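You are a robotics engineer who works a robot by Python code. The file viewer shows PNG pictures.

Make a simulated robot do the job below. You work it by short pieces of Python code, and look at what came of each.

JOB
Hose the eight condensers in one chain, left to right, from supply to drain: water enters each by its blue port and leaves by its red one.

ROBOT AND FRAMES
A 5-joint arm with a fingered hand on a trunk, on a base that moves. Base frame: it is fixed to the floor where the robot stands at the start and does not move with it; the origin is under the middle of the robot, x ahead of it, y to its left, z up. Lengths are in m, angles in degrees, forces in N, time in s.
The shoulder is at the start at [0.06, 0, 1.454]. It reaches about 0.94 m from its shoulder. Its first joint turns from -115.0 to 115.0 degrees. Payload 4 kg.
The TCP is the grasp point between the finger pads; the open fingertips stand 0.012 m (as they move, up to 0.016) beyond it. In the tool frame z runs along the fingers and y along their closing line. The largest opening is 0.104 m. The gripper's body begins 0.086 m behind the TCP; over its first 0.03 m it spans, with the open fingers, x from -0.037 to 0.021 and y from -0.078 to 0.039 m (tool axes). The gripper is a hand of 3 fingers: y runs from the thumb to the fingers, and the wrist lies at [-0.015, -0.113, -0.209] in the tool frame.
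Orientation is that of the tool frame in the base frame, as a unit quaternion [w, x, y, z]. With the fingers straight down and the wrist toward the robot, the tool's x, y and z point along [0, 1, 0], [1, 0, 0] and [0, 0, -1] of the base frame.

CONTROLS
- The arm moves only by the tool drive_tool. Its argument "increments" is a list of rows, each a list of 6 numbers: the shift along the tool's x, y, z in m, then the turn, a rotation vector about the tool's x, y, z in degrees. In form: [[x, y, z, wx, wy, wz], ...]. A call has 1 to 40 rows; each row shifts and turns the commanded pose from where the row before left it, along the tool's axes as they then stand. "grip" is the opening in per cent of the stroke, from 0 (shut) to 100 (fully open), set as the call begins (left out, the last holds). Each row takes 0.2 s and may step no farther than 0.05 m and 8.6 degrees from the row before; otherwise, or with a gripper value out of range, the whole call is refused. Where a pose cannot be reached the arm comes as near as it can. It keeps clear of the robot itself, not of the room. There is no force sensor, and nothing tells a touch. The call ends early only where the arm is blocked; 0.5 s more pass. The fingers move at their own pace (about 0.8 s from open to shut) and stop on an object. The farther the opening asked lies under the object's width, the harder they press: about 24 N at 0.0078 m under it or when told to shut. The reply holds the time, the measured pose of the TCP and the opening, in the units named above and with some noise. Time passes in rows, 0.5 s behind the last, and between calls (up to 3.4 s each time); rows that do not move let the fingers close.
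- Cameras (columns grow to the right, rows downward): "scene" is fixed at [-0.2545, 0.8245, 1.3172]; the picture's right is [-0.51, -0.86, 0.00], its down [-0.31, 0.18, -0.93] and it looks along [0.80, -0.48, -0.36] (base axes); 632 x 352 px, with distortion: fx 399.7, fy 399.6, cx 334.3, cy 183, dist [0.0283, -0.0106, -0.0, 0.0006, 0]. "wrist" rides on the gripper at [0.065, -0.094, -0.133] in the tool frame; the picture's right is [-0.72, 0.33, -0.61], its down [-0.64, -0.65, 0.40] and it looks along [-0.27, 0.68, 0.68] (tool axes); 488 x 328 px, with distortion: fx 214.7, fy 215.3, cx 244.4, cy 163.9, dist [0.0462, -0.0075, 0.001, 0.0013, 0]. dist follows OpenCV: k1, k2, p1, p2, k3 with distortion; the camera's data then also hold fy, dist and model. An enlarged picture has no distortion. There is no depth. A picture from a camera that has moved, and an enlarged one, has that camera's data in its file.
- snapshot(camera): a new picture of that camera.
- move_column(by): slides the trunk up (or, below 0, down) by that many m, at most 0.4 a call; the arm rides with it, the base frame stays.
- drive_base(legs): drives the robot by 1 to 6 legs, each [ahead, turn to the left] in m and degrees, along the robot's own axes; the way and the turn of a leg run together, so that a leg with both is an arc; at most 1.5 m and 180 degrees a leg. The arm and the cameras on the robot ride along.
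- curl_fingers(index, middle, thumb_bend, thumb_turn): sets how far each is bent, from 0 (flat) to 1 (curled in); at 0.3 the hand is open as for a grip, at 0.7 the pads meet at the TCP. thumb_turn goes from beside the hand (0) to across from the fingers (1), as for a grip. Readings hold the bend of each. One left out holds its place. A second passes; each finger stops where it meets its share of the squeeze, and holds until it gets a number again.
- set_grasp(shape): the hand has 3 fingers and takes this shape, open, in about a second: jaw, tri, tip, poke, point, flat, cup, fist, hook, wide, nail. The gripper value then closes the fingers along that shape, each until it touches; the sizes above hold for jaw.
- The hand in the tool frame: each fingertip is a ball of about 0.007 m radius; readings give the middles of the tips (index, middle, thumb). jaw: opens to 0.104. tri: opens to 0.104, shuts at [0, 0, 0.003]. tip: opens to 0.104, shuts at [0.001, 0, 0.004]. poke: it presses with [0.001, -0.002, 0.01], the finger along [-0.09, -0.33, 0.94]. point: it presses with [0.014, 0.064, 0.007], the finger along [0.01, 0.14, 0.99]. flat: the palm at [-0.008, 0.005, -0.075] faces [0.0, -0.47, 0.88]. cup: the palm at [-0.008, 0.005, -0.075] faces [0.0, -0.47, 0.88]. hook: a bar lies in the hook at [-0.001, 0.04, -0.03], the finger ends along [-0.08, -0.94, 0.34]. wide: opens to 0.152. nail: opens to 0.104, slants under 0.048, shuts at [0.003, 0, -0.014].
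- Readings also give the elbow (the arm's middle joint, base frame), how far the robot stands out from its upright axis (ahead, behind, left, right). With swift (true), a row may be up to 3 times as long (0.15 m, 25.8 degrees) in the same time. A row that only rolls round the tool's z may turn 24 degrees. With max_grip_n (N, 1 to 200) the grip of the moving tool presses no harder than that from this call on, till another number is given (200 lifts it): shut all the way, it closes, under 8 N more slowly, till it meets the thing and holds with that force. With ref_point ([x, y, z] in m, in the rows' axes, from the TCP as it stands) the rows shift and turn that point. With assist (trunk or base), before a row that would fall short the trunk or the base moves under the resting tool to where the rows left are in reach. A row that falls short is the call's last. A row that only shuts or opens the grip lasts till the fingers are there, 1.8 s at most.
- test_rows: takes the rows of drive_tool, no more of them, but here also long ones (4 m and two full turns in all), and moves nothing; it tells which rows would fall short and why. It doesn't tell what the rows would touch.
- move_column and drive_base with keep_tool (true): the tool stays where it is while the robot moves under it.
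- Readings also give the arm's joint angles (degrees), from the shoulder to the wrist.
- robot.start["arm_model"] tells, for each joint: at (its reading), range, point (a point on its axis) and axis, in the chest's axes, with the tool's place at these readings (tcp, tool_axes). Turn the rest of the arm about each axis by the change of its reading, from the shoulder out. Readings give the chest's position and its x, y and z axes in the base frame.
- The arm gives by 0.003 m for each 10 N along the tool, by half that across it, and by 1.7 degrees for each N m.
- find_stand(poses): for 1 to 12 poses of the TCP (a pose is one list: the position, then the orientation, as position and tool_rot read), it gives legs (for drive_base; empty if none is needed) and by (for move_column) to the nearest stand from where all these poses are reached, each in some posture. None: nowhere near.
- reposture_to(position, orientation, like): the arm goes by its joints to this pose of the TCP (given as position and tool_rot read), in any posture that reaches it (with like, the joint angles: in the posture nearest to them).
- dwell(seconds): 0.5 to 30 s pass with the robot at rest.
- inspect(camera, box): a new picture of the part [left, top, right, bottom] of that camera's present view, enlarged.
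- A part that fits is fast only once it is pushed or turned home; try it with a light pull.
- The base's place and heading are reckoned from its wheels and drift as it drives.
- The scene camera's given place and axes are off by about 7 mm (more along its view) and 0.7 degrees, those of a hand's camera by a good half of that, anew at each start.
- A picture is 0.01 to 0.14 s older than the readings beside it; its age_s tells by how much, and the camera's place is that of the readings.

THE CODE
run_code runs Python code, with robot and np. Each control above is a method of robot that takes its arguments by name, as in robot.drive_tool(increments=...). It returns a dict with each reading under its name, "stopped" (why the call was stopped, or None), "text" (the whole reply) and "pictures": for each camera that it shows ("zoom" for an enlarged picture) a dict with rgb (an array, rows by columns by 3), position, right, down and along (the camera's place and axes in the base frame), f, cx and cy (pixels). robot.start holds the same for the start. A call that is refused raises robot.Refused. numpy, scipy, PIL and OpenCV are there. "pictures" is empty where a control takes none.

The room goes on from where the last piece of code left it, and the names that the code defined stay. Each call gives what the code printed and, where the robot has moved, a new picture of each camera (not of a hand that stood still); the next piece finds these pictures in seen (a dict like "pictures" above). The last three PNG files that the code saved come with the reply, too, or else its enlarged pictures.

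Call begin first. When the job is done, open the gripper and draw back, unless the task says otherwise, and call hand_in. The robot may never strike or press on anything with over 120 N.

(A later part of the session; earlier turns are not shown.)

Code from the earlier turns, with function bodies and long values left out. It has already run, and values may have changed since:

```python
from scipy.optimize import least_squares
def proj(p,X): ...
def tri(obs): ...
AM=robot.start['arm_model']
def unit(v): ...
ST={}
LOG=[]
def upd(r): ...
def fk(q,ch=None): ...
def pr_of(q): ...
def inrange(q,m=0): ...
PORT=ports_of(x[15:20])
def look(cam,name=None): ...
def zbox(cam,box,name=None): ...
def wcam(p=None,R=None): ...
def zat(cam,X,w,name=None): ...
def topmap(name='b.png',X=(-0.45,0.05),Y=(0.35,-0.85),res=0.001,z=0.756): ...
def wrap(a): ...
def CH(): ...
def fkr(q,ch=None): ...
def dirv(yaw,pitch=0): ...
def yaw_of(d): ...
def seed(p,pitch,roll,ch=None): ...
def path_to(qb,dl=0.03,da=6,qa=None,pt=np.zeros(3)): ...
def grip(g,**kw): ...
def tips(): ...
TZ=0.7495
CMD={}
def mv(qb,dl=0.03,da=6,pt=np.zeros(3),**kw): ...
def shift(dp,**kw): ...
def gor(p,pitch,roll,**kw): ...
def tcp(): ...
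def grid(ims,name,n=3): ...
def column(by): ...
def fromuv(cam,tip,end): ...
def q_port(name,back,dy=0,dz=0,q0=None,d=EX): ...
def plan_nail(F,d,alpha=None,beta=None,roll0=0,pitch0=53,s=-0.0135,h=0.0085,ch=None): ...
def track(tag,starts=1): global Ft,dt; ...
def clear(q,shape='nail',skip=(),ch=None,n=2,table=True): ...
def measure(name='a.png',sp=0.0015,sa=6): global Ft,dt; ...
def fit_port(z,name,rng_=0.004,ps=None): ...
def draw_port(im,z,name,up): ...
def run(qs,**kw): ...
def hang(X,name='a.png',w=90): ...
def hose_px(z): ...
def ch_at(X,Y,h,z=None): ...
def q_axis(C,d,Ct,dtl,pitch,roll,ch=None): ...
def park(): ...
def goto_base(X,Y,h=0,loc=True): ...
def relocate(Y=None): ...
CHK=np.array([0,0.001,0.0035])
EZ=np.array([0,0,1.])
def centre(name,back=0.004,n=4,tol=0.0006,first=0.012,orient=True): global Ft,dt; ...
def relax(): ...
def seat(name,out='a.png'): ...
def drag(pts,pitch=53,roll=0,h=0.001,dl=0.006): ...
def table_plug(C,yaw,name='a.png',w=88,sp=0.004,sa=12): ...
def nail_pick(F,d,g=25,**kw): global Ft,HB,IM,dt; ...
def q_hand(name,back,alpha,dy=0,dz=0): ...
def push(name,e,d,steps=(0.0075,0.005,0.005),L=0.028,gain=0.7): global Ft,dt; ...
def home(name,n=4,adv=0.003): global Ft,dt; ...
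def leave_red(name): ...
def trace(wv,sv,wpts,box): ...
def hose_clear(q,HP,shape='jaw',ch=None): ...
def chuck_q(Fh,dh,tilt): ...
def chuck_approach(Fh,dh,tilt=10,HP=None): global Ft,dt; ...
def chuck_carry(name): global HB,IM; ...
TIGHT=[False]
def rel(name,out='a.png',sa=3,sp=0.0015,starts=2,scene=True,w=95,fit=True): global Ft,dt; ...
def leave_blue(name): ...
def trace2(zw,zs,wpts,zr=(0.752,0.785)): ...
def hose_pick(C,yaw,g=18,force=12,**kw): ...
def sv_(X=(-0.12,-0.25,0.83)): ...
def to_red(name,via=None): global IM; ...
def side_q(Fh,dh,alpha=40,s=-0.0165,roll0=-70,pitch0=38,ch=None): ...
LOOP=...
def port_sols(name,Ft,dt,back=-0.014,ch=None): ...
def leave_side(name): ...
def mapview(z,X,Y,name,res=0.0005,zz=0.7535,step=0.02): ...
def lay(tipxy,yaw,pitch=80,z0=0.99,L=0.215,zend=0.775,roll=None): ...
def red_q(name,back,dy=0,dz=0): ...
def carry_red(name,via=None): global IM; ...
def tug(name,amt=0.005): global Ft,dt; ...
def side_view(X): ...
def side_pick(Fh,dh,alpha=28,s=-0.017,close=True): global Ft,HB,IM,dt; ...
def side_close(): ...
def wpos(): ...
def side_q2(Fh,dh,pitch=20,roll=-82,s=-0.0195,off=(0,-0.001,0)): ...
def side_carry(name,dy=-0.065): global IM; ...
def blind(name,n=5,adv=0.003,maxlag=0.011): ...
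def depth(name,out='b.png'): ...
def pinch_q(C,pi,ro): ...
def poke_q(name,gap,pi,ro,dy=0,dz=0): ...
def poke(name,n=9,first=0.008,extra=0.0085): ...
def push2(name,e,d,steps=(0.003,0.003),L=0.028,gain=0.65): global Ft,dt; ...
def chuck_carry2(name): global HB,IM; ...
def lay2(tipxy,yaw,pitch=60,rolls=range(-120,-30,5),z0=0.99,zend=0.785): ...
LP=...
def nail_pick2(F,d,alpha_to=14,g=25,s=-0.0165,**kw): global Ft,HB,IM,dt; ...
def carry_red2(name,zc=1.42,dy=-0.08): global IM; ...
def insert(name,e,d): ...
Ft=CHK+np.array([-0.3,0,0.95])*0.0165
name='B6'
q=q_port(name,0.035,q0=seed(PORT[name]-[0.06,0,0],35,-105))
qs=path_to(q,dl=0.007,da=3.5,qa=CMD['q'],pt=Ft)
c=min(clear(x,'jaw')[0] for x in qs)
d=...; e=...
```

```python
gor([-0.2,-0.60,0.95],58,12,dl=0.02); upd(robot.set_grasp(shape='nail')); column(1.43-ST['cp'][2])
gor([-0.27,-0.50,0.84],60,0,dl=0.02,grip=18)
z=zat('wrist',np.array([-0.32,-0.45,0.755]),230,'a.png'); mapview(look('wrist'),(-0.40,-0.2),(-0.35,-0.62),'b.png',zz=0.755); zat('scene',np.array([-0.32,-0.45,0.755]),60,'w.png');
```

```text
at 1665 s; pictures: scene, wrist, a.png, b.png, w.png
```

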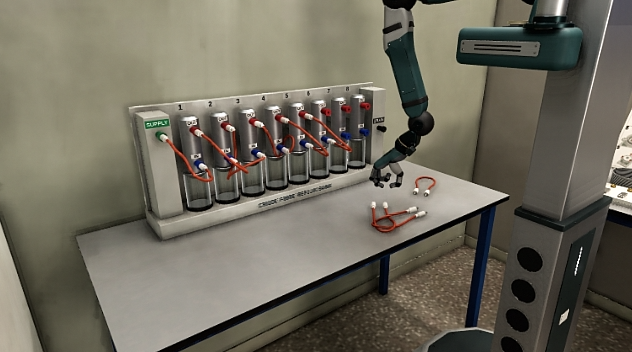

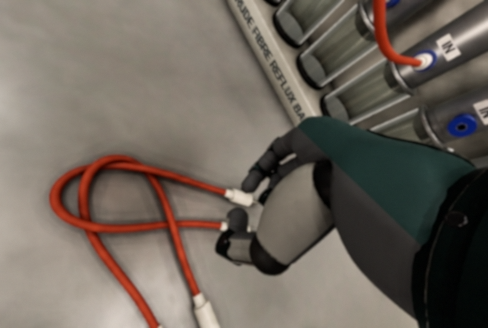

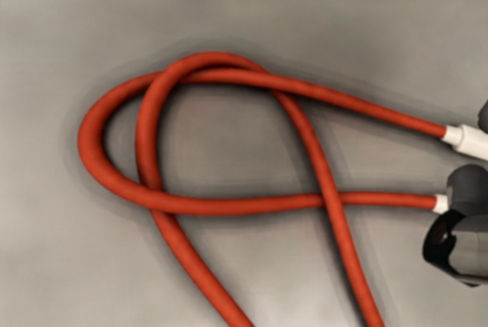

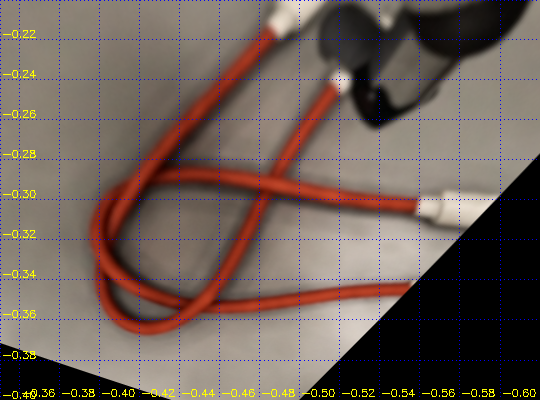

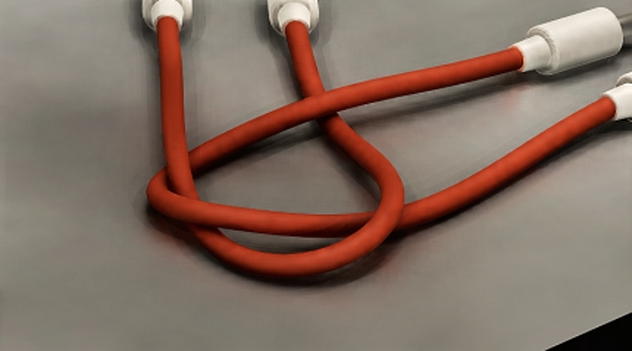

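```python
gor([-0.32,-0.47,0.82],62,-15,dl=0.015)
hose_pick((-0.3245,-0.4675),153,g=17,beta=13)
pi,ro=pr_of(CMD['q']); IM=[]
def shot(P=None,w=130): return zat('scene',np.array([-0.31,-0.44,0.83]) if P is None else np.array(P),w)['rgb']
IM.append(shot())
for P in ([-0.325,-0.45,0.82],[-0.325,-0.42,0.87],[-0.32,-0.39,0.92]):
    gor(P,pi+3,ro,dl=0.006); IM.append(shot())
grid(IM,'a.png',2); print(ST['gap'])
```

```text
{'err': 0.0, 'alpha': -14.2, 'beta': 13.0, 'sgn': 1, 'ok': True} [(267, 'pB6', 5), (272, 'pB5', 5)]
at grasp err [1.  2.7 1.9] tips z [0.0095 0.0464 0.0177]
gap 0.0003
0.0006
at 1684 s; pictures: scene, wrist, a.png
```

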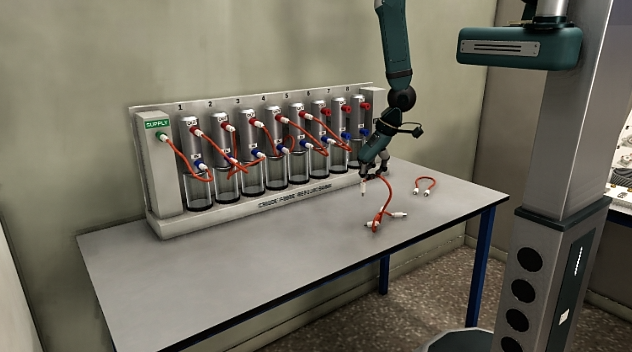

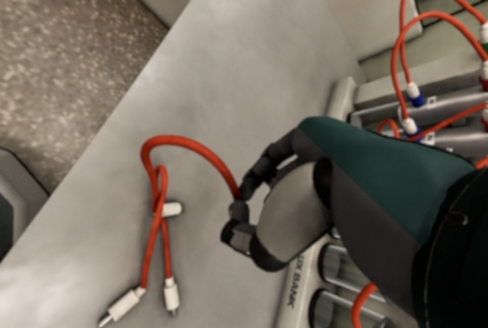

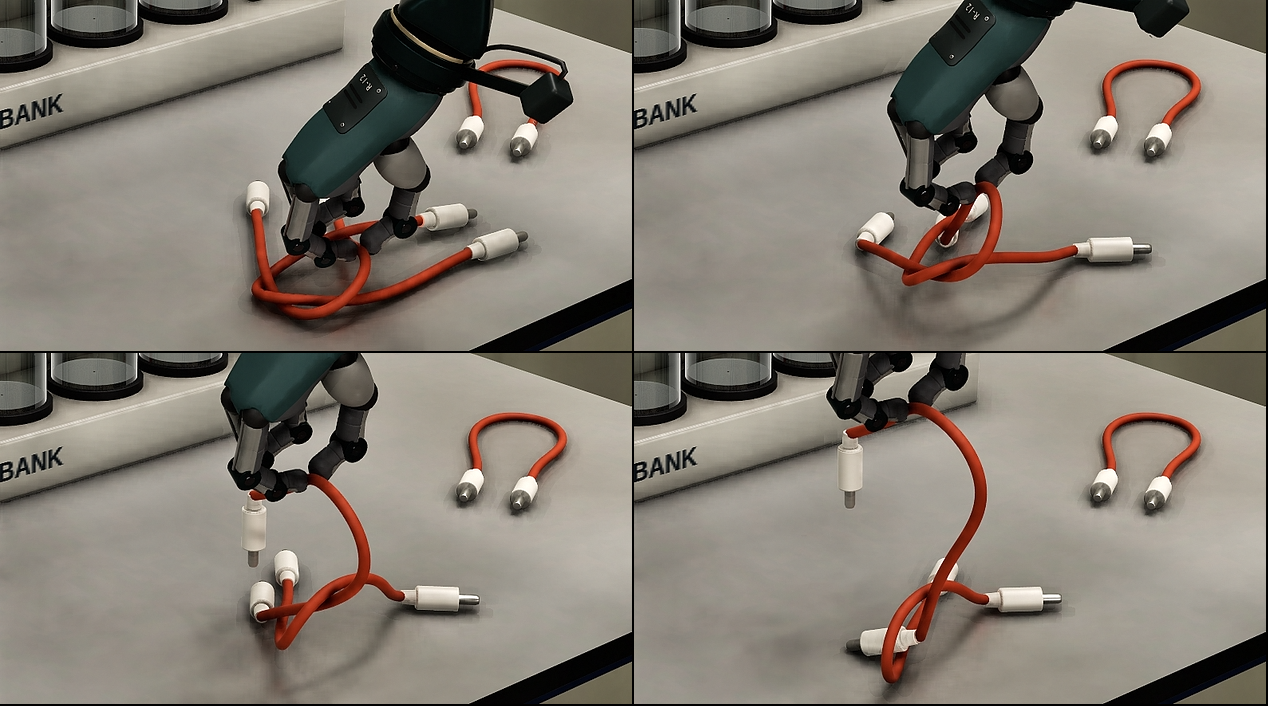

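```python
IM=[]
for P in ([-0.305,-0.39,0.95],[-0.295,-0.385,0.975],[-0.29,-0.37,1.0],[-0.29,-0.34,1.03]):
    gor(P,pi+5,ro,dl=0.005); upd(robot.dwell(seconds=0.5)); IM.append(shot([-0.33,-0.42,0.83],120))
grid(IM,'a.png',2); print(ST['gap'])
```

```text
0.0006
at 1696 s; pictures: scene, wrist, a.png
```

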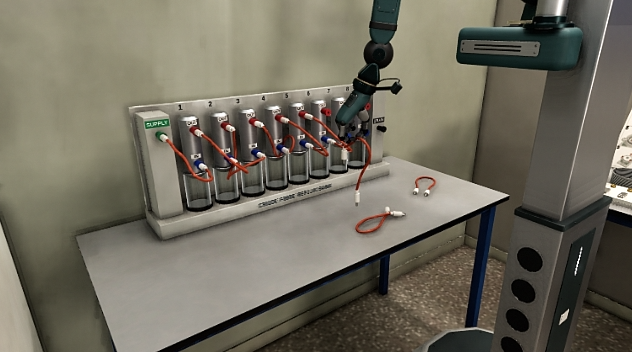

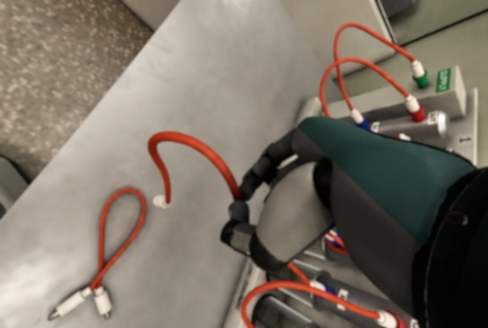

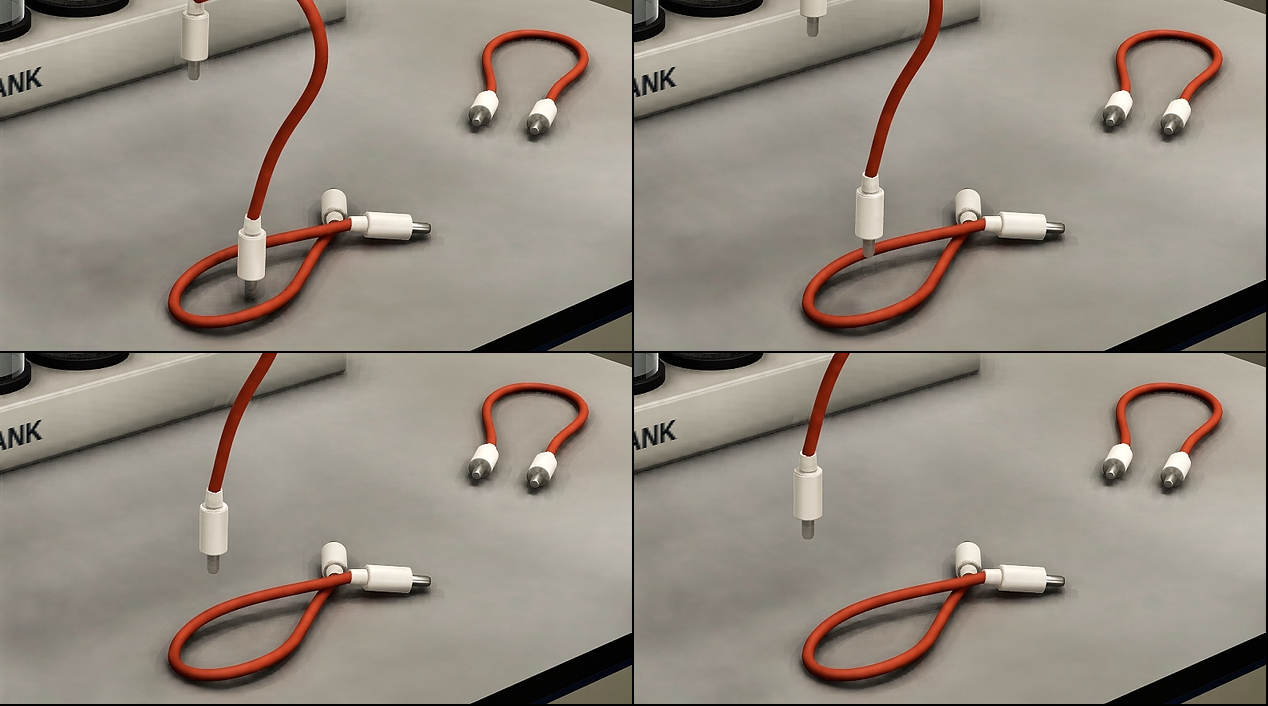

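```python
LP6=LP+[0,-0.0922,0]
def loops_clear(q,shape='nail'): return min(hose_clear(q,L,shape)[0] for L in LOOPS)
LOOPS=[LOOP,LP,LP6]
column(1.38-ST['cp'][2]); 
gor([-0.335,-0.27,1.02],75,-50,dl=0.01,da=4); gor([-0.335,-0.16,1.02],88,-160,dl=0.008,da=5); upd(robot.dwell(seconds=1.5))
p,R=tcp(); print(yaw_of(-R[:,0]),ST['gap'])
P0=np.array([-0.325,-0.10,1.0]); u=-dirv(138); qs=[]
for h,s in [(0.26,0),(0.225,0.01),(0.19,0.04),(0.15,0.075),(0.10,0.11),(0.06,0.135),(0.035,0.17)]:
    P=P0+u*s; P[2]=TZ+h; c=[(abs(wrap(yaw_of(-fkr(seed(P,88,r))[1][:,0])-138)),r) for r in range(-170,-120,4)]; qs.append(seed(P,88,min(c)[1]))
print([(q[4].round(),inrange(q,1),round(yaw_of(-fkr(q)[1][:,0])),clear(q,n=1)[0],loops_clear(q)) for q in qs]); zat('scene',tcp()[0]-[0,0,0.1],200,'a.png');
```

```text
137.54524542128618 0.0009
[(np.float64(-122.0), False, 8, (-67, 'table', 35), 917), (np.float64(-122.0), False, 7, (-67, 'table', 35), 915), (np.float64(-122.0), False, 4, (-67, 'table', 35), 909), (np.float64(-170.0), False, 1, (-66, 'table', 35), 885), (np.float64(-170.0), False, -2, (-66, 'table', 35), 879), (np.float64(-170.0), False, -5, (-66, 'table', 35), 873), (np.float64(-170.0), False, -8, (-66, 'table', 35), 866)]
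at 1707 s; pictures: scene, wrist, a.png
```

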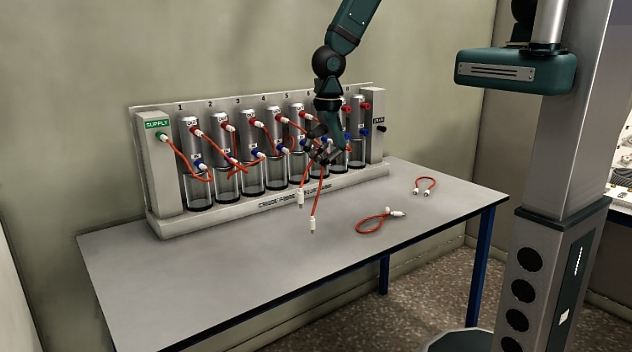

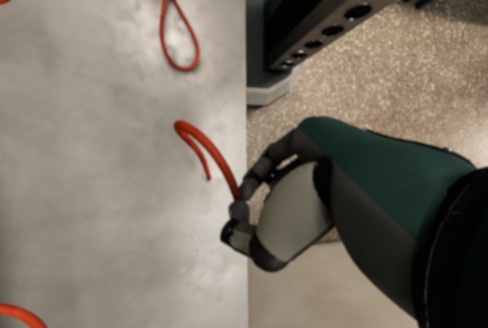

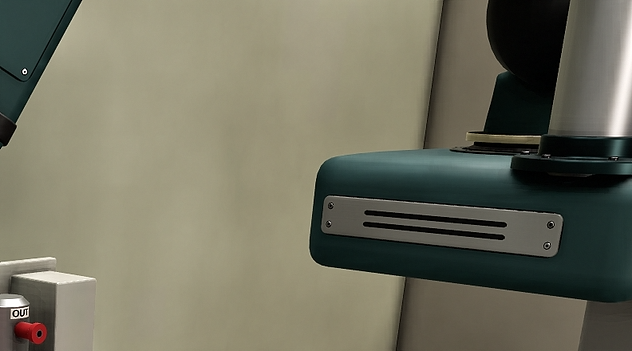

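```python
import linecache
P0=np.array(AM['tcp'])
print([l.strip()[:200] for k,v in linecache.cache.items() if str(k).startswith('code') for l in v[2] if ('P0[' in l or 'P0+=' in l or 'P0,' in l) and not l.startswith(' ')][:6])
print('model vs reading mm',((fk(ST['q'])[0]-ST['p'])*1000).round(1), 'older',((fk(LOG[-20]['q'],(LOG[-20]['cp'],LOG[-20]['cR']))[0]-LOG[-20]['p'])*1000).round(1))
def lay3(start,yaw,pitch=88,rolls=range(-170,-110,3),path=[(0.26,0),(0.225,0.01),(0.19,0.04),(0.15,0.075),(0.10,0.11),(0.06,0.135),(0.035,0.17)],sgn=-1):
    u=-dirv(yaw); qs=[]
    for h,s in path:
        P=np.array([start[0],start[1],TZ+h])+u*s; c=[(abs(wrap(yaw_of(sgn*fkr(seed(P,pitch,r))[1][:,0])-yaw)),r) for r in rolls]; qs.append(seed(P,pitch,min(c)[1]))
    print([(int(q[4]),inrange(q,1),round(yaw_of(sgn*fkr(q)[1][:,0])),clear(q,n=1)[0],loops_clear(q)) for q in qs]); return qs
QS=lay3((-0.325,-0.10),138); print([q.round() for q in QS]); zat('scene',tcp()[0]-[0,0,0.1],200,'a.png');
```

```text
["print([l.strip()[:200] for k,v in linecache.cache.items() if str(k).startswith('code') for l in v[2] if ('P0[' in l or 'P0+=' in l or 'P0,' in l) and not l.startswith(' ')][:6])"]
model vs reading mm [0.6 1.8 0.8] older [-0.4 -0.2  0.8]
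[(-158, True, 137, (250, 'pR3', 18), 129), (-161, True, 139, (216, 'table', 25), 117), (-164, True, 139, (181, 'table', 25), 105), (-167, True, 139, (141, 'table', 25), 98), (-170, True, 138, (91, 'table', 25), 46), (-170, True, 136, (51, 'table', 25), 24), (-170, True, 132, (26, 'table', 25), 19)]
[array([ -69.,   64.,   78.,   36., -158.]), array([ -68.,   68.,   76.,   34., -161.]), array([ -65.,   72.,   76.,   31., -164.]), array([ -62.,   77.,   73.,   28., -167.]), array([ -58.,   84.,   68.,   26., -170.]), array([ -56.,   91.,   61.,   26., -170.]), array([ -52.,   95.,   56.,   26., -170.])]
at 1707 s; pictures: a.png
```

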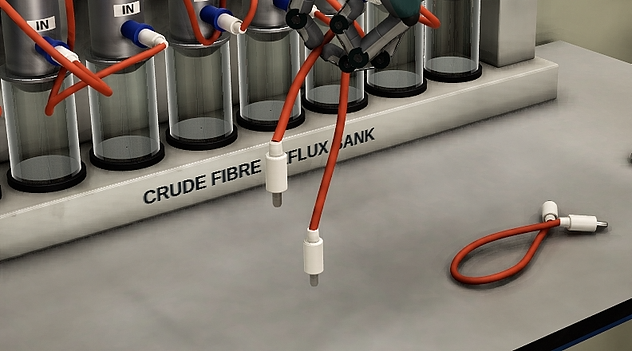

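```python
mv(QS[0],dl=0.01,da=4); upd(robot.dwell(seconds=1.5))
for q in QS[1:]: mv(q,dl=0.008,da=4)
zat('scene',np.array([-0.25,-0.17,0.77]),170,'a.png');
```

```text
at 1722 s; pictures: scene, wrist, a.png
```

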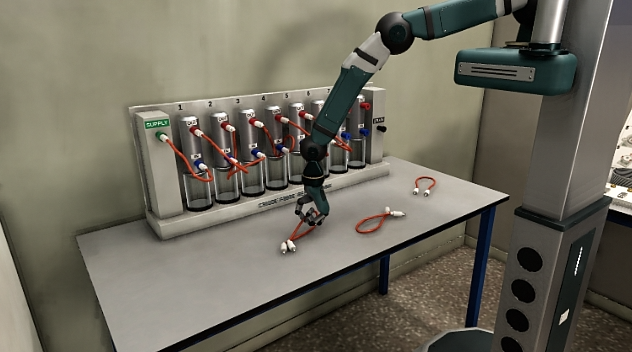

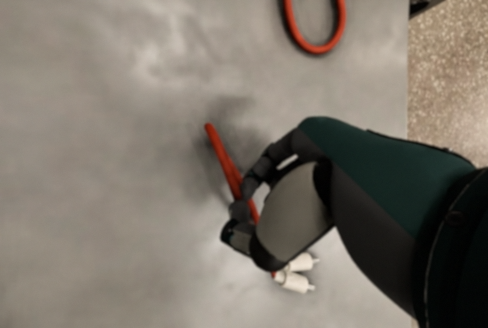

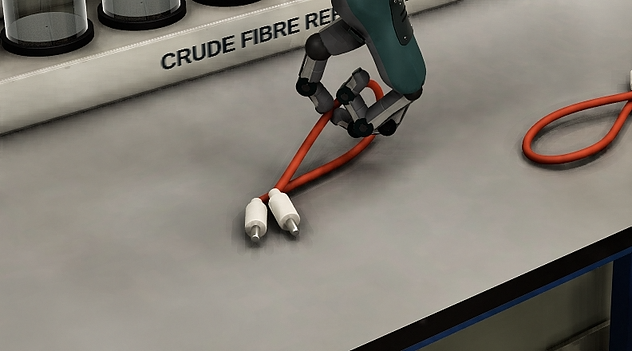

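```python
shift([-0.02,-0.02,0.012],dl=0.005); shift([-0.028,-0.032,-0.008],dl=0.005); shift([0,0,-0.016],dl=0.005); print(tips()[:,2]-TZ,clear(CMD['q']))
zat('scene',np.array([-0.25,-0.17,0.77]),170,'a.png');
```

```text
[0.0294 0.0708 0.0415] [(14, 'table', 25), (149, 'pB5', 18)]
at 1727 s; pictures: scene, wrist, a.png
```

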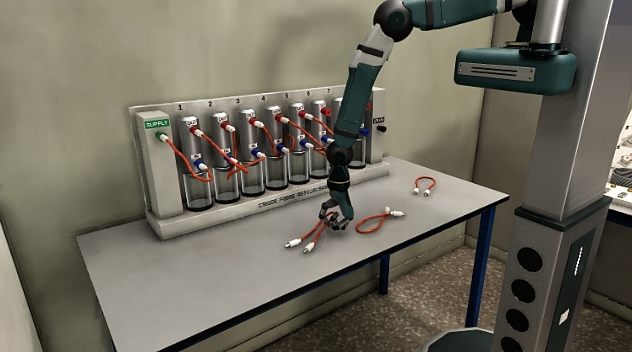

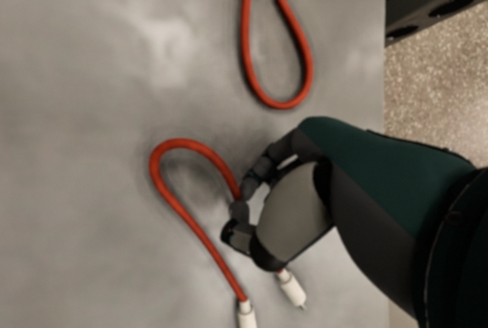

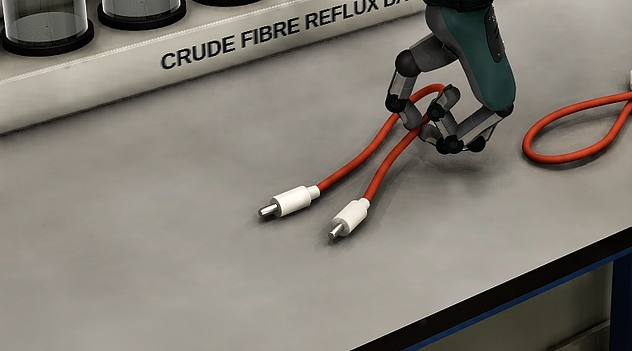

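```python
grip(34); shift([0,0,0.08],dl=0.012)
gor([-0.29,-0.25,0.87],70,-60,dl=0.02,da=10); gor([-0.28,-0.24,0.84],55,12,dl=0.02,da=10,grip=25); topmap('b.png',Y=(-0.05,-0.6));
```

```text
Traceback (most recent call last):
  File "code212", line 2, in <module>
    gor([-0.29,-0.25,0.87],70,-60,dl=0.02,da=10); gor([-0.28,-0.24,0.84],55,12,dl=0.02,da=10,grip=25); topmap('b.png',Y=(-0.05,-0.6));
    ~~~^^^^^^^^^^^^^^^^^^^^^^^^^^^^^^^^^^^^^^^^^
  File "code28", line 24, in gor
    q,e=ik_ppr(np.array(p,float),pitch,roll,CH()); assert e<1e-4,'unreachable'; return mv(q,**kw)
                                                                                       ~~^^^^^^^^
  File "code28", line 19, in mv
    def mv(qb,dl=0.03,da=6,pt=np.zeros(3),**kw): return run(path_to(qb,dl,da,qa=CMD['q'],pt=pt),**kw)
                                                        ~~~^^^^^^^^^^^^^^^^^^^^^^^^^^^^^^^^^^^^^^^^^^
  File "code73", line 16, in run
    c=qs[i:i+40]; r=upd(robot.drive_tool(increments=rows_from([fk(x) for x in c],*fk(CMD['q'])),**kw)); CMD['q']=np.array(c[-1])
                        ~~~~~~~~~~~~~~~~^^^^^^^^^^^^^^^^^^^^^^^^^^^^^^^^^^^^^^^^^^^^^^^^^^^^^^^^^^^^^
Refused: row 5 steps farther than a row can; nothing moved
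at 1730 s; pictures: scene, wrist
```

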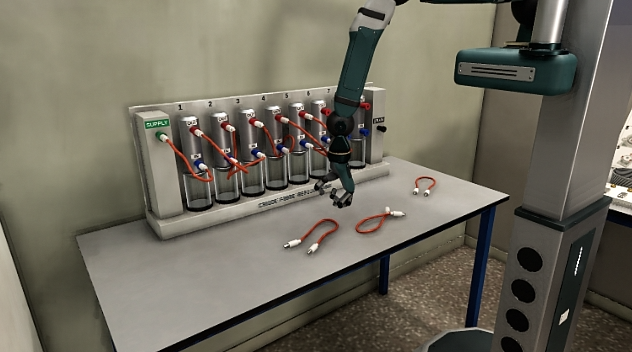

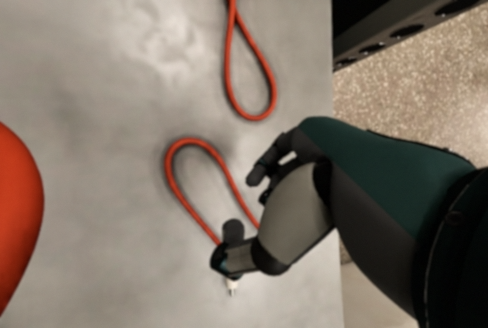

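```python
print(loops_clear(CMD['q'])); shift([-0.05,0,-0.005],dl=0.012)
gor([-0.30,-0.25,0.86],70,-60,dl=0.02,da=7); gor([-0.28,-0.24,0.84],55,12,dl=0.02,da=7,grip=25); topmap('b.png',Y=(-0.05,-0.6));
```

```text
27
at 1738 s; pictures: scene, wrist, b.png
```

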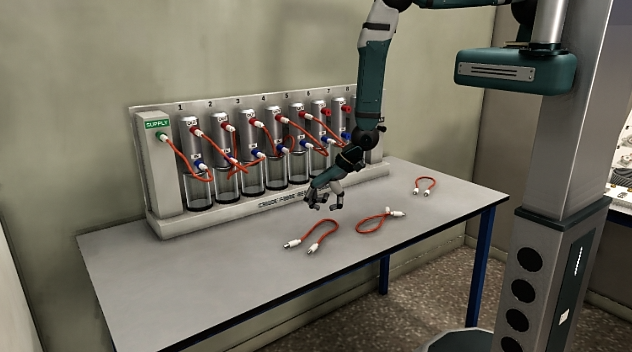

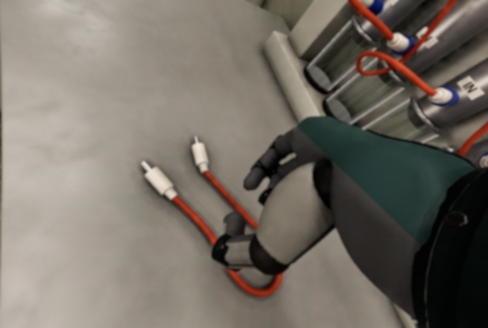

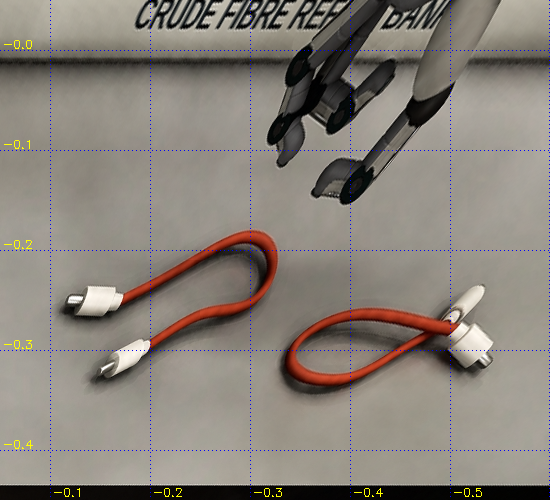

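```python
C,yw=fromuv(wcam(),(143,163),(174,197)); print(C,yw)
F,d,z=table_plug(C,yw)
for be in (0,4,8): print(be,plan_nail(F,d,s=-0.018,beta=be)[1])
nail_pick2(F,d,s=-0.018,beta=4); grid([table_plug.im]+IM,'a.png',3)
```

```text
[-0.3098 -0.1732  0.7575] 117.8506217770561
plug centre [-0.3102 -0.173   0.7579] yaw 117.2 score 33
0 {'err': 0.0, 'alpha': 27.6, 'beta': 0.0, 'sgn': 1, 'ok': True}
4 {'err': 0.0, 'alpha': 25.1, 'beta': 4.0, 'sgn': 1, 'ok': True}
8 {'err': 0.0, 'alpha': 22.5, 'beta': 8.0, 'sgn': 1, 'ok': True}
{'err': 0.0, 'alpha': 25.1, 'beta': 4.0, 'sgn': 1, 'ok': True} [(233, 'pB3', 5), (233, 'base', 5)]
at grasp err [1.8 2.6 1.2] tips z [0.0095 0.0355 0.0127]
picked C [  5.8  -1.  -11.7] tip [31.5 -3.8 -2.5] d [ 0.936 -0.103  0.335] sc 24 gap 0.0091
at 1748 s; pictures: scene, wrist, a.png
```

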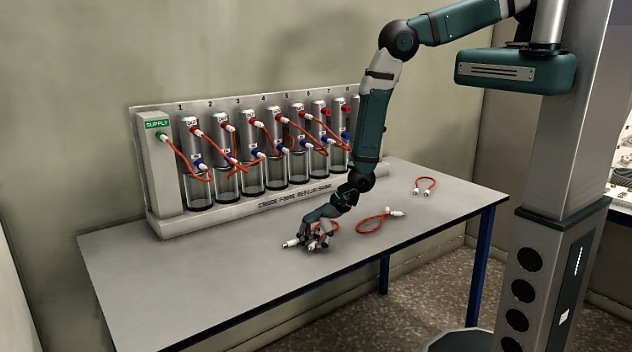

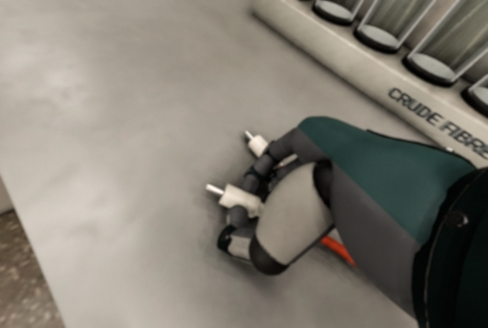

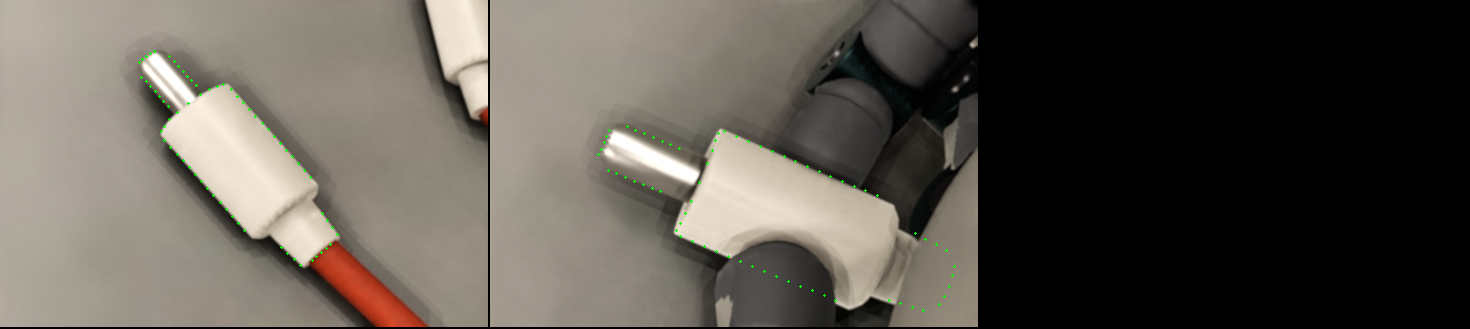

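```python
def carry_red3(name,zc=1.45,dy=-0.08,X=-0.30):
    global IM
    IM=[]; pi,ro=pr_of(CMD['q']); p=tcp()[0]; Y=PORT[name][1]
    shift([-0.003,0,0.10],dl=0.008); track('up')
    if abs(zc-ST['cp'][2])>0.02: column(zc-ST['cp'][2])
    gor([min(p[0],X),p[1]-0.02,1.09],68,45,dl=0.009,da=3); track('high',starts=2); assert ST['gap']>0.005
    qm=seed([X+0.02,Y+dy,1.09],80,85); assert inrange(qm,1),qm; q1=q_hand(name,0.12,5,dy=dy,dz=0.015); qs=path_to(qm,dl=0.009,da=3,qa=CMD['q'])+path_to(q1,dl=0.007,da=3,qa=qm)
    print(len(qs),min(clear(x)[0] for x in qs),min(loops_clear(x) for x in qs)); run(qs); upd(robot.dwell(seconds=2)); track('carried',starts=2)
    assert ST['gap']>0.004; measure('b.png'); zat('scene',PORT[name]+[-0.1,-0.03,-0.12],160,'a.png')
carry_red3('R6')
```

```text
up C [  5.3  -1.1 -11.8] tip [31.6 -2.6 -3.9] d [ 0.957 -0.052  0.286] sc 34 gap 0.0079
high C [  5.3  -1.3 -11.7] tip [ 32.7  -3.9 -12.8] d [ 0.995 -0.094 -0.039] sc 33 gap 0.008
59 (141, 'R7', 25) 119
carried C [  4.8  -1.4 -12.7] tip [ 30.6  -3.2 -22. ] d [ 0.939 -0.068 -0.337] sc 35 gap 0.0075
score 52.2 shift [ 1.  -0.3]
C [  4.4  -1.1 -12.2] tip [ 30.4  -2.4 -21. ] d [ 0.946 -0.048 -0.321]
at 1776 s; pictures: scene, wrist, b.png, a.png
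```

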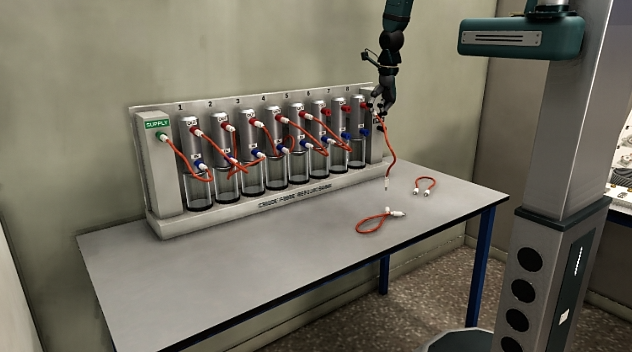

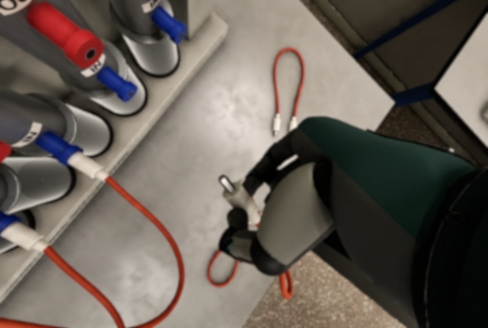

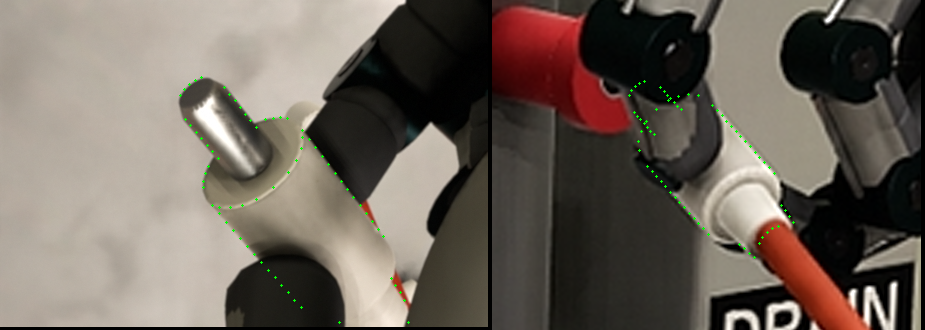

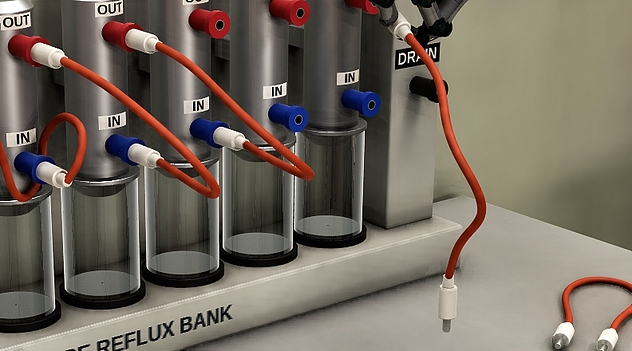

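```python
name='R6'; IM=[]
qf=q_hand(name,-0.014,-11); print(qf.round(),'final clear',clear(qf,n=3))
q2=q_hand(name,0.045,-8,dy=-0.03); mv(q2,dl=0.006,da=2); q3=q_hand(name,0.016,-11,dz=-0.006); mv(q3,dl=0.004,da=2); upd(robot.dwell(seconds=4)); track('there',starts=2)
TIGHT[0]=False; e,d=centre(name,first=0,orient=False,tol=0.0009,n=5)
```

```text
[-17.  73.  66.  51. 101.] final clear [(8, 'R6', 20), (18, 'c7', 10), (21, 'R7', 26)]
there C [  5.1  -2.  -13.7] tip [ 30.8  -3.1 -23.4] d [ 0.935 -0.041 -0.353] sc 30 gap 0.0077
tip-port [-15.9   5.3  -1. ] yaw -3.0 pitch 9.2 | shift [ 1.9  0.6 -0.6] sc 8/54 | hand tip [ 30.6  -2.9 -22.9] d [ 0.94 -0.05 -0.35] gap 0.0077 | X -50.4 lag [-0.7  4.8  1.1]
tip-port [-4.3 -1.1 -0.7] yaw -3.7 pitch 9.0 | shift [ 1.6  0.1 -0.6] sc 19/52 | hand tip [ 30.5  -2.5 -22.5] d [ 0.94 -0.05 -0.35] gap 0.0077 | X -38.6 lag [-0.3  4.8  0.6]
tip-port [-4.6  1.1  0.4] yaw -3.6 pitch 9.2 | shift [ 2.1  0.5 -0.8] sc 18/52 | hand tip [ 30.5  -2.6 -22.6] d [ 0.93 -0.05 -0.35] gap 0.0077 | X -38.8 lag [-1.8  5.   0.6]
tip-port [-4.2 -0.6 -0.1] yaw -3.8 pitch 9.1 | shift [ 2.6  0.4 -1. ] sc 19/52 | hand tip [ 30.4  -2.4 -22.4] d [ 0.94 -0.05 -0.35] gap 0.0077 | X -38.4 lag [-1.6  4.7  0.8]
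at 1789 s; pictures: scene, wrist, a.png
```

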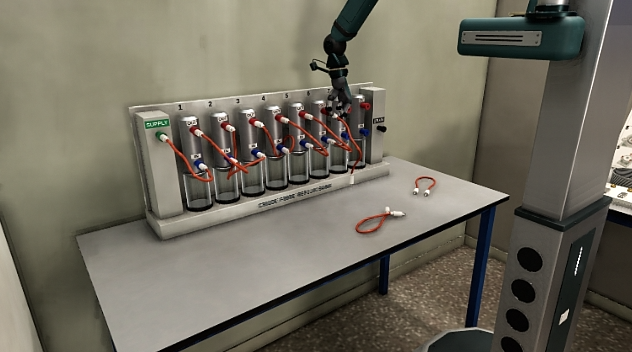

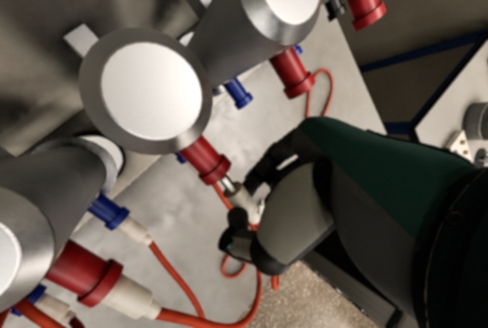

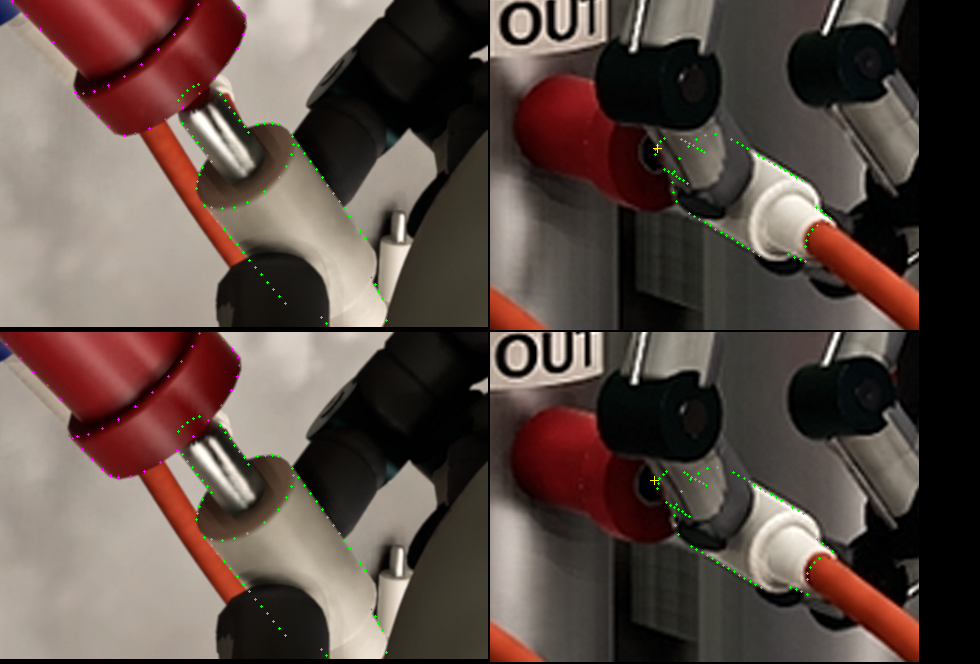

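```python
e,d=insert(name,e,d)
```

```text
tip-port [ 3.3 -0.2 -0.5] yaw -0.6 pitch 4.7 | shift [ 3.  -0.5 -1.1] sc 23/49 | hand tip [ 30.4  -3.7 -21.6] d [ 0.97 -0.06 -0.26] gap 0.0076 | X -30.6 lag [-2.6  3.9 -0.8]
tip-port [ 3.1 -0.1 -0.8] yaw -1.6 pitch 4.2 | shift [ 1.6  0.6 -0.6] sc 24/50 | hand tip [ 29.4  -1.  -20. ] d [ 0.97 -0.03 -0.26] gap 0.0066 | X -29.4 lag [-1.6  4.4 -0.3]
tip-port [ 6.8 -0.1 -0.3] yaw -1.1 pitch 3.0 | shift [ 1.9  0.6 -0.7] sc 24/44 | hand tip [ 30.2  -1.4 -20.2] d [ 0.97 -0.03 -0.24] gap 0.0065 | X -26.6 lag [-2.3  4.3 -1. ]
tip-port [8.7 0.  0.1] yaw -1.0 pitch 2.4 | shift [ 1.9 -0.2 -0.6] sc 22/40 | hand tip [ 30.8  -1.5 -20. ] d [ 0.97 -0.03 -0.23] gap 0.0063 | X -25.3 lag [-3.   4.6 -0.3]
tip-port [9.5 0.  0.3] yaw -0.5 pitch 2.2 | shift [ 2.9 -0.7 -1. ] sc 23/40 | hand tip [ 30.4  -1.6 -19.2] d [ 0.98 -0.04 -0.22] gap 0.0062 | X -23.9 lag [-5.   5.4 -0.1]
tip-port [11.6 -0.  -0.2] yaw -0.9 pitch 0.8 | shift [ 2.3  0.1 -0.8] sc 23/38 | hand tip [ 29.   -1.5 -19.1] d [ 0.98 -0.02 -0.2 ] gap 0.0062 | X -20.4 lag [-4.7  5.1 -1. ]
tip-port [11.8 -0.3  0.1] yaw -1.7 pitch 0.7 | shift [ 2.1  0.1 -0.7] sc 22/34 | hand tip [ 27.7  -1.2 -19.1] d [ 0.98 -0.01 -0.21] gap 0.0062 | X -18.9 lag [-5.6  5.  -1.7]
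tip-port [13.6 -0.2 -0.6] yaw 0.0 pitch -0.2 | shift [ 2.8 -0.2 -1. ] sc 20/35 | hand tip [ 28.4  -1.1 -18.5] d [ 0.98 -0.02 -0.18] gap 0.006 | X -17.7 lag [-7.6  3.8 -1.8]
tip-port [11.9  0.  -0. ] yaw 0.4 pitch 0.5 | shift [ 2.9 -0.2 -1.1] sc 22/34 | hand tip [ 25.5  -1.4 -18.4] d [ 0.98 -0.04 -0.18] gap 0.0055 | X -16.5 lag [-7.9  4.8 -1.7]
tip-port [14.   0.2 -0.2] yaw 0.8 pitch 0.8 | shift [ 2.1  0.6 -0.7] sc 23/35 | hand tip [ 26.1  -1.4 -18.1] d [ 0.98 -0.05 -0.18] gap 0.0053 | X -14.9 lag [-8.3  4.7 -1.6]
at 1802 s; pictures: scene, wrist, a.png
```

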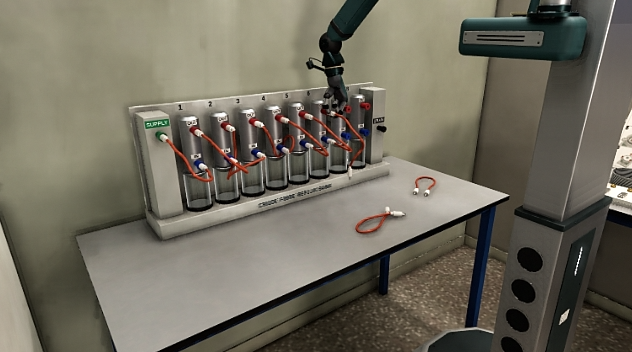

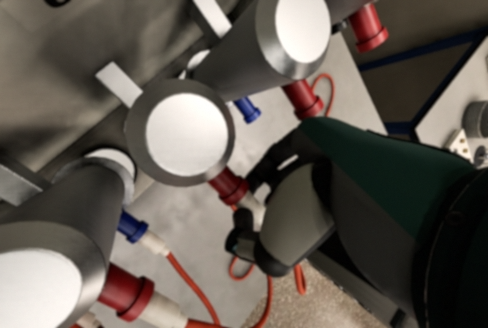

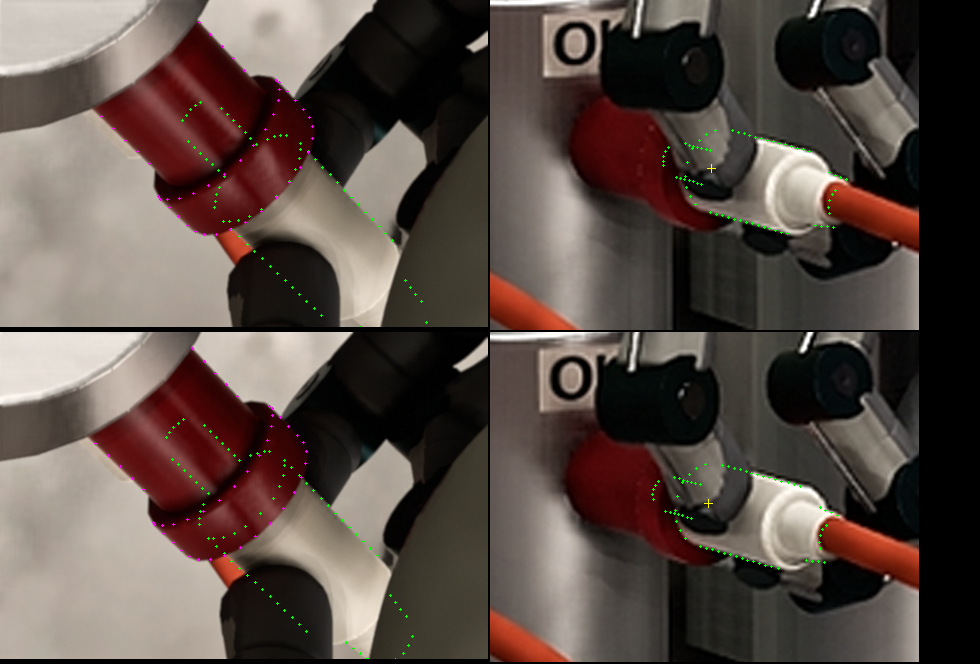

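```python
shift([-0.003,0,0],dl=0.002); leave_red(name); zbox('scene',[290,95,400,195],'a.png');
```

```text
R6 face gap mm [0.1 0.  0.2] [1.    0.001 0.025] sc 23 54
at 1811 s; pictures: scene, wrist, b.png, a.png
```

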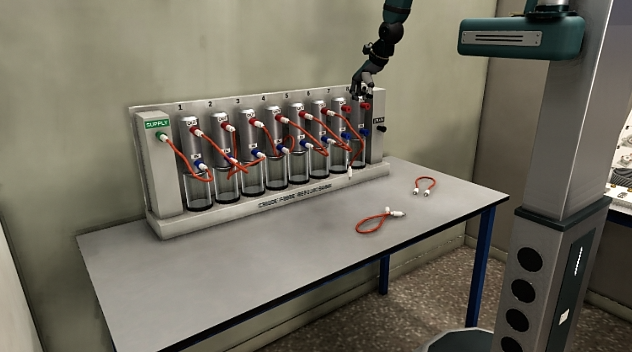

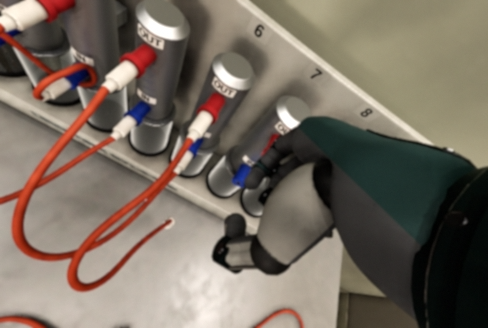

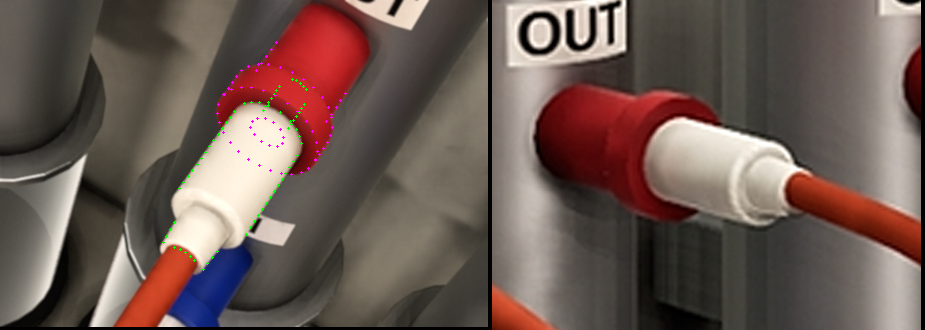

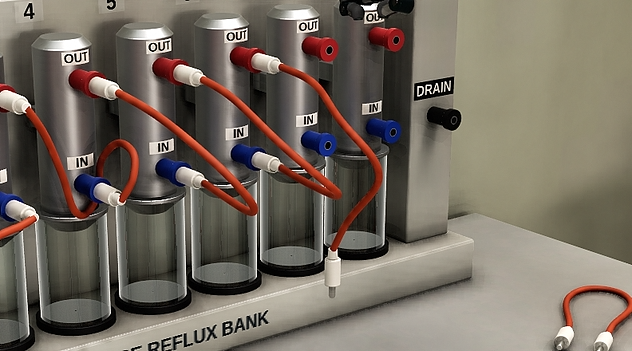

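```python
def pl_dist(uv,L):
    L=np.array(L,float); A,B=L[:-1],L[1:]; D=B-A; tt=np.clip(((uv[:,None]-A)*D).sum(2)/(D**2).sum(1),0,1); return np.linalg.norm(uv[:,None]-A-tt[...,None]*D,axis=2).min(1)
def fit_hose(views,A_,B_,mid,n=15,L=0.35):
    tt=np.linspace(0,1,n)[:,None]; I=(1-tt)**2*A_+2*tt*(1-tt)*(2*np.array(mid)-(A_+B_)/2)+tt**2*B_
    def full(x): return np.vstack([A_,x.reshape(-1,3),B_])
    def res(x):
        P=full(x); r=[]
        for v,pl,w in views: uv=proj(v,P); r+=[pl_dist(uv[1:-1],pl)*w,pl_dist(np.array(pl,float)[1:-1],uv)*w]
        seg=np.linalg.norm(np.diff(P,axis=0),axis=1); return np.concatenate(r+[(seg-seg.mean())*500,np.diff(P,2,axis=0).ravel()*120])
    s_=least_squares(res,I[1:-1].ravel()); P=full(s_.x); print('len',np.linalg.norm(np.diff(P,axis=0),axis=1).sum().round(3),'cost',round(s_.cost,1)); return P
b=look('wrist'); a=zbox('scene',[290,95,400,195])
X,e=tri([(a,(333,271)),(b,(171,224))]); print(X,e); Fh,dh=hang(X)
HP=fit_hose([(a,[(280,67),(310,80),(335,110),(360,145),(378,165),(380,180),(365,205),(345,225),(334,247)],0.3),(b,[(190,143),(165,175),(125,210),(90,240),(73,268),(75,285),(90,287),(115,268),(140,242),(170,222)],0.7)],PORT['R6']-[0.039,0,0],Fh-dh*0.039,(-0.2,-0.46,0.97)); print(HP.round(3))
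chz=(np.r_[CH()[0][:2],1.37],CH()[1])
for tilt in (16,22,28,34,40):
    q,e=q_axis(Fh-dh*0.0165,unit([0,np.tan(np.radians(tilt)),-1]),CHK,EZ,53,0,chz); print(tilt,q.round(),clear(q,'jaw',ch=chz),hose_clear(q,HP,ch=chz),hose_clear(q,LP6,ch=chz))
for pi,ro in [(20,-82),(14,-80)]:
    q=side_q2(Fh,dh,pi,ro); print(pi,ro,q.round(),clear(q),hose_clear(q,HP,'nail'),hose_clear(q,LP6,'nail'))
```

```text
[-0.0825 -0.4963  0.8443] [0.0017528674684393866, 0.0017528674684393866]
score 51.2 shift [ 1.1 -0. ]
centre [-0.0841 -0.4927  0.8453] d [-0.0064 -0.0114 -0.9999]
len 0.383 cost 160.0
[[-0.039 -0.461  1.049]
 [-0.079 -0.459  1.043]
 [-0.118 -0.45   1.036]
 [-0.155 -0.44   1.027]
 [-0.171 -0.461  1.012]
 [-0.18  -0.438  1.011]
 [-0.192 -0.446  0.993]
 [-0.192 -0.455  0.972]
 [-0.179 -0.461  0.954]
 [-0.161 -0.466  0.939]
 [-0.145 -0.468  0.923]
 [-0.127 -0.473  0.908]
 [-0.108 -0.485  0.905]
 [-0.091 -0.495  0.893]
 [-0.084 -0.492  0.871]]
16 [-16.  78. 101. -37.  26.] [(36, 'pB6', 3), (49, 'B7', 5)] (-19, 18) (35, 3)
22 [-15.  78. 101. -36.  37.] [(46, 'B7', 10), (47, 'pB6', 3)] (-19, 18) (44, 1)
28 [-15.  78. 100. -32.  49.] [(45, 'B7', 10), (60, 'pB6', 3)] (-2, 18) (42, 1)
34 [-14.  77.  99. -23.  64.] [(47, 'B7', 10), (54, 'pR6', 18)] (-1, 18) (37, 0)
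40 [-15.  76.  92.   0.  90.] [(6, 'pR6', 18), (35, 'R6', 18)] (-6, 22) (21, 0)
20 -82 [-22. 109.  77. -76. -82.] [(73, 'table', 18), (80, 'pB6', 29)] (0, 6) (21, 9)
14 -80 [-22. 113.  73. -82. -80.] [(55, 'table', 18), (80, 'pB6', 29)] (6, 6) (27, 5)
at 1811 s; pictures: a.png
```

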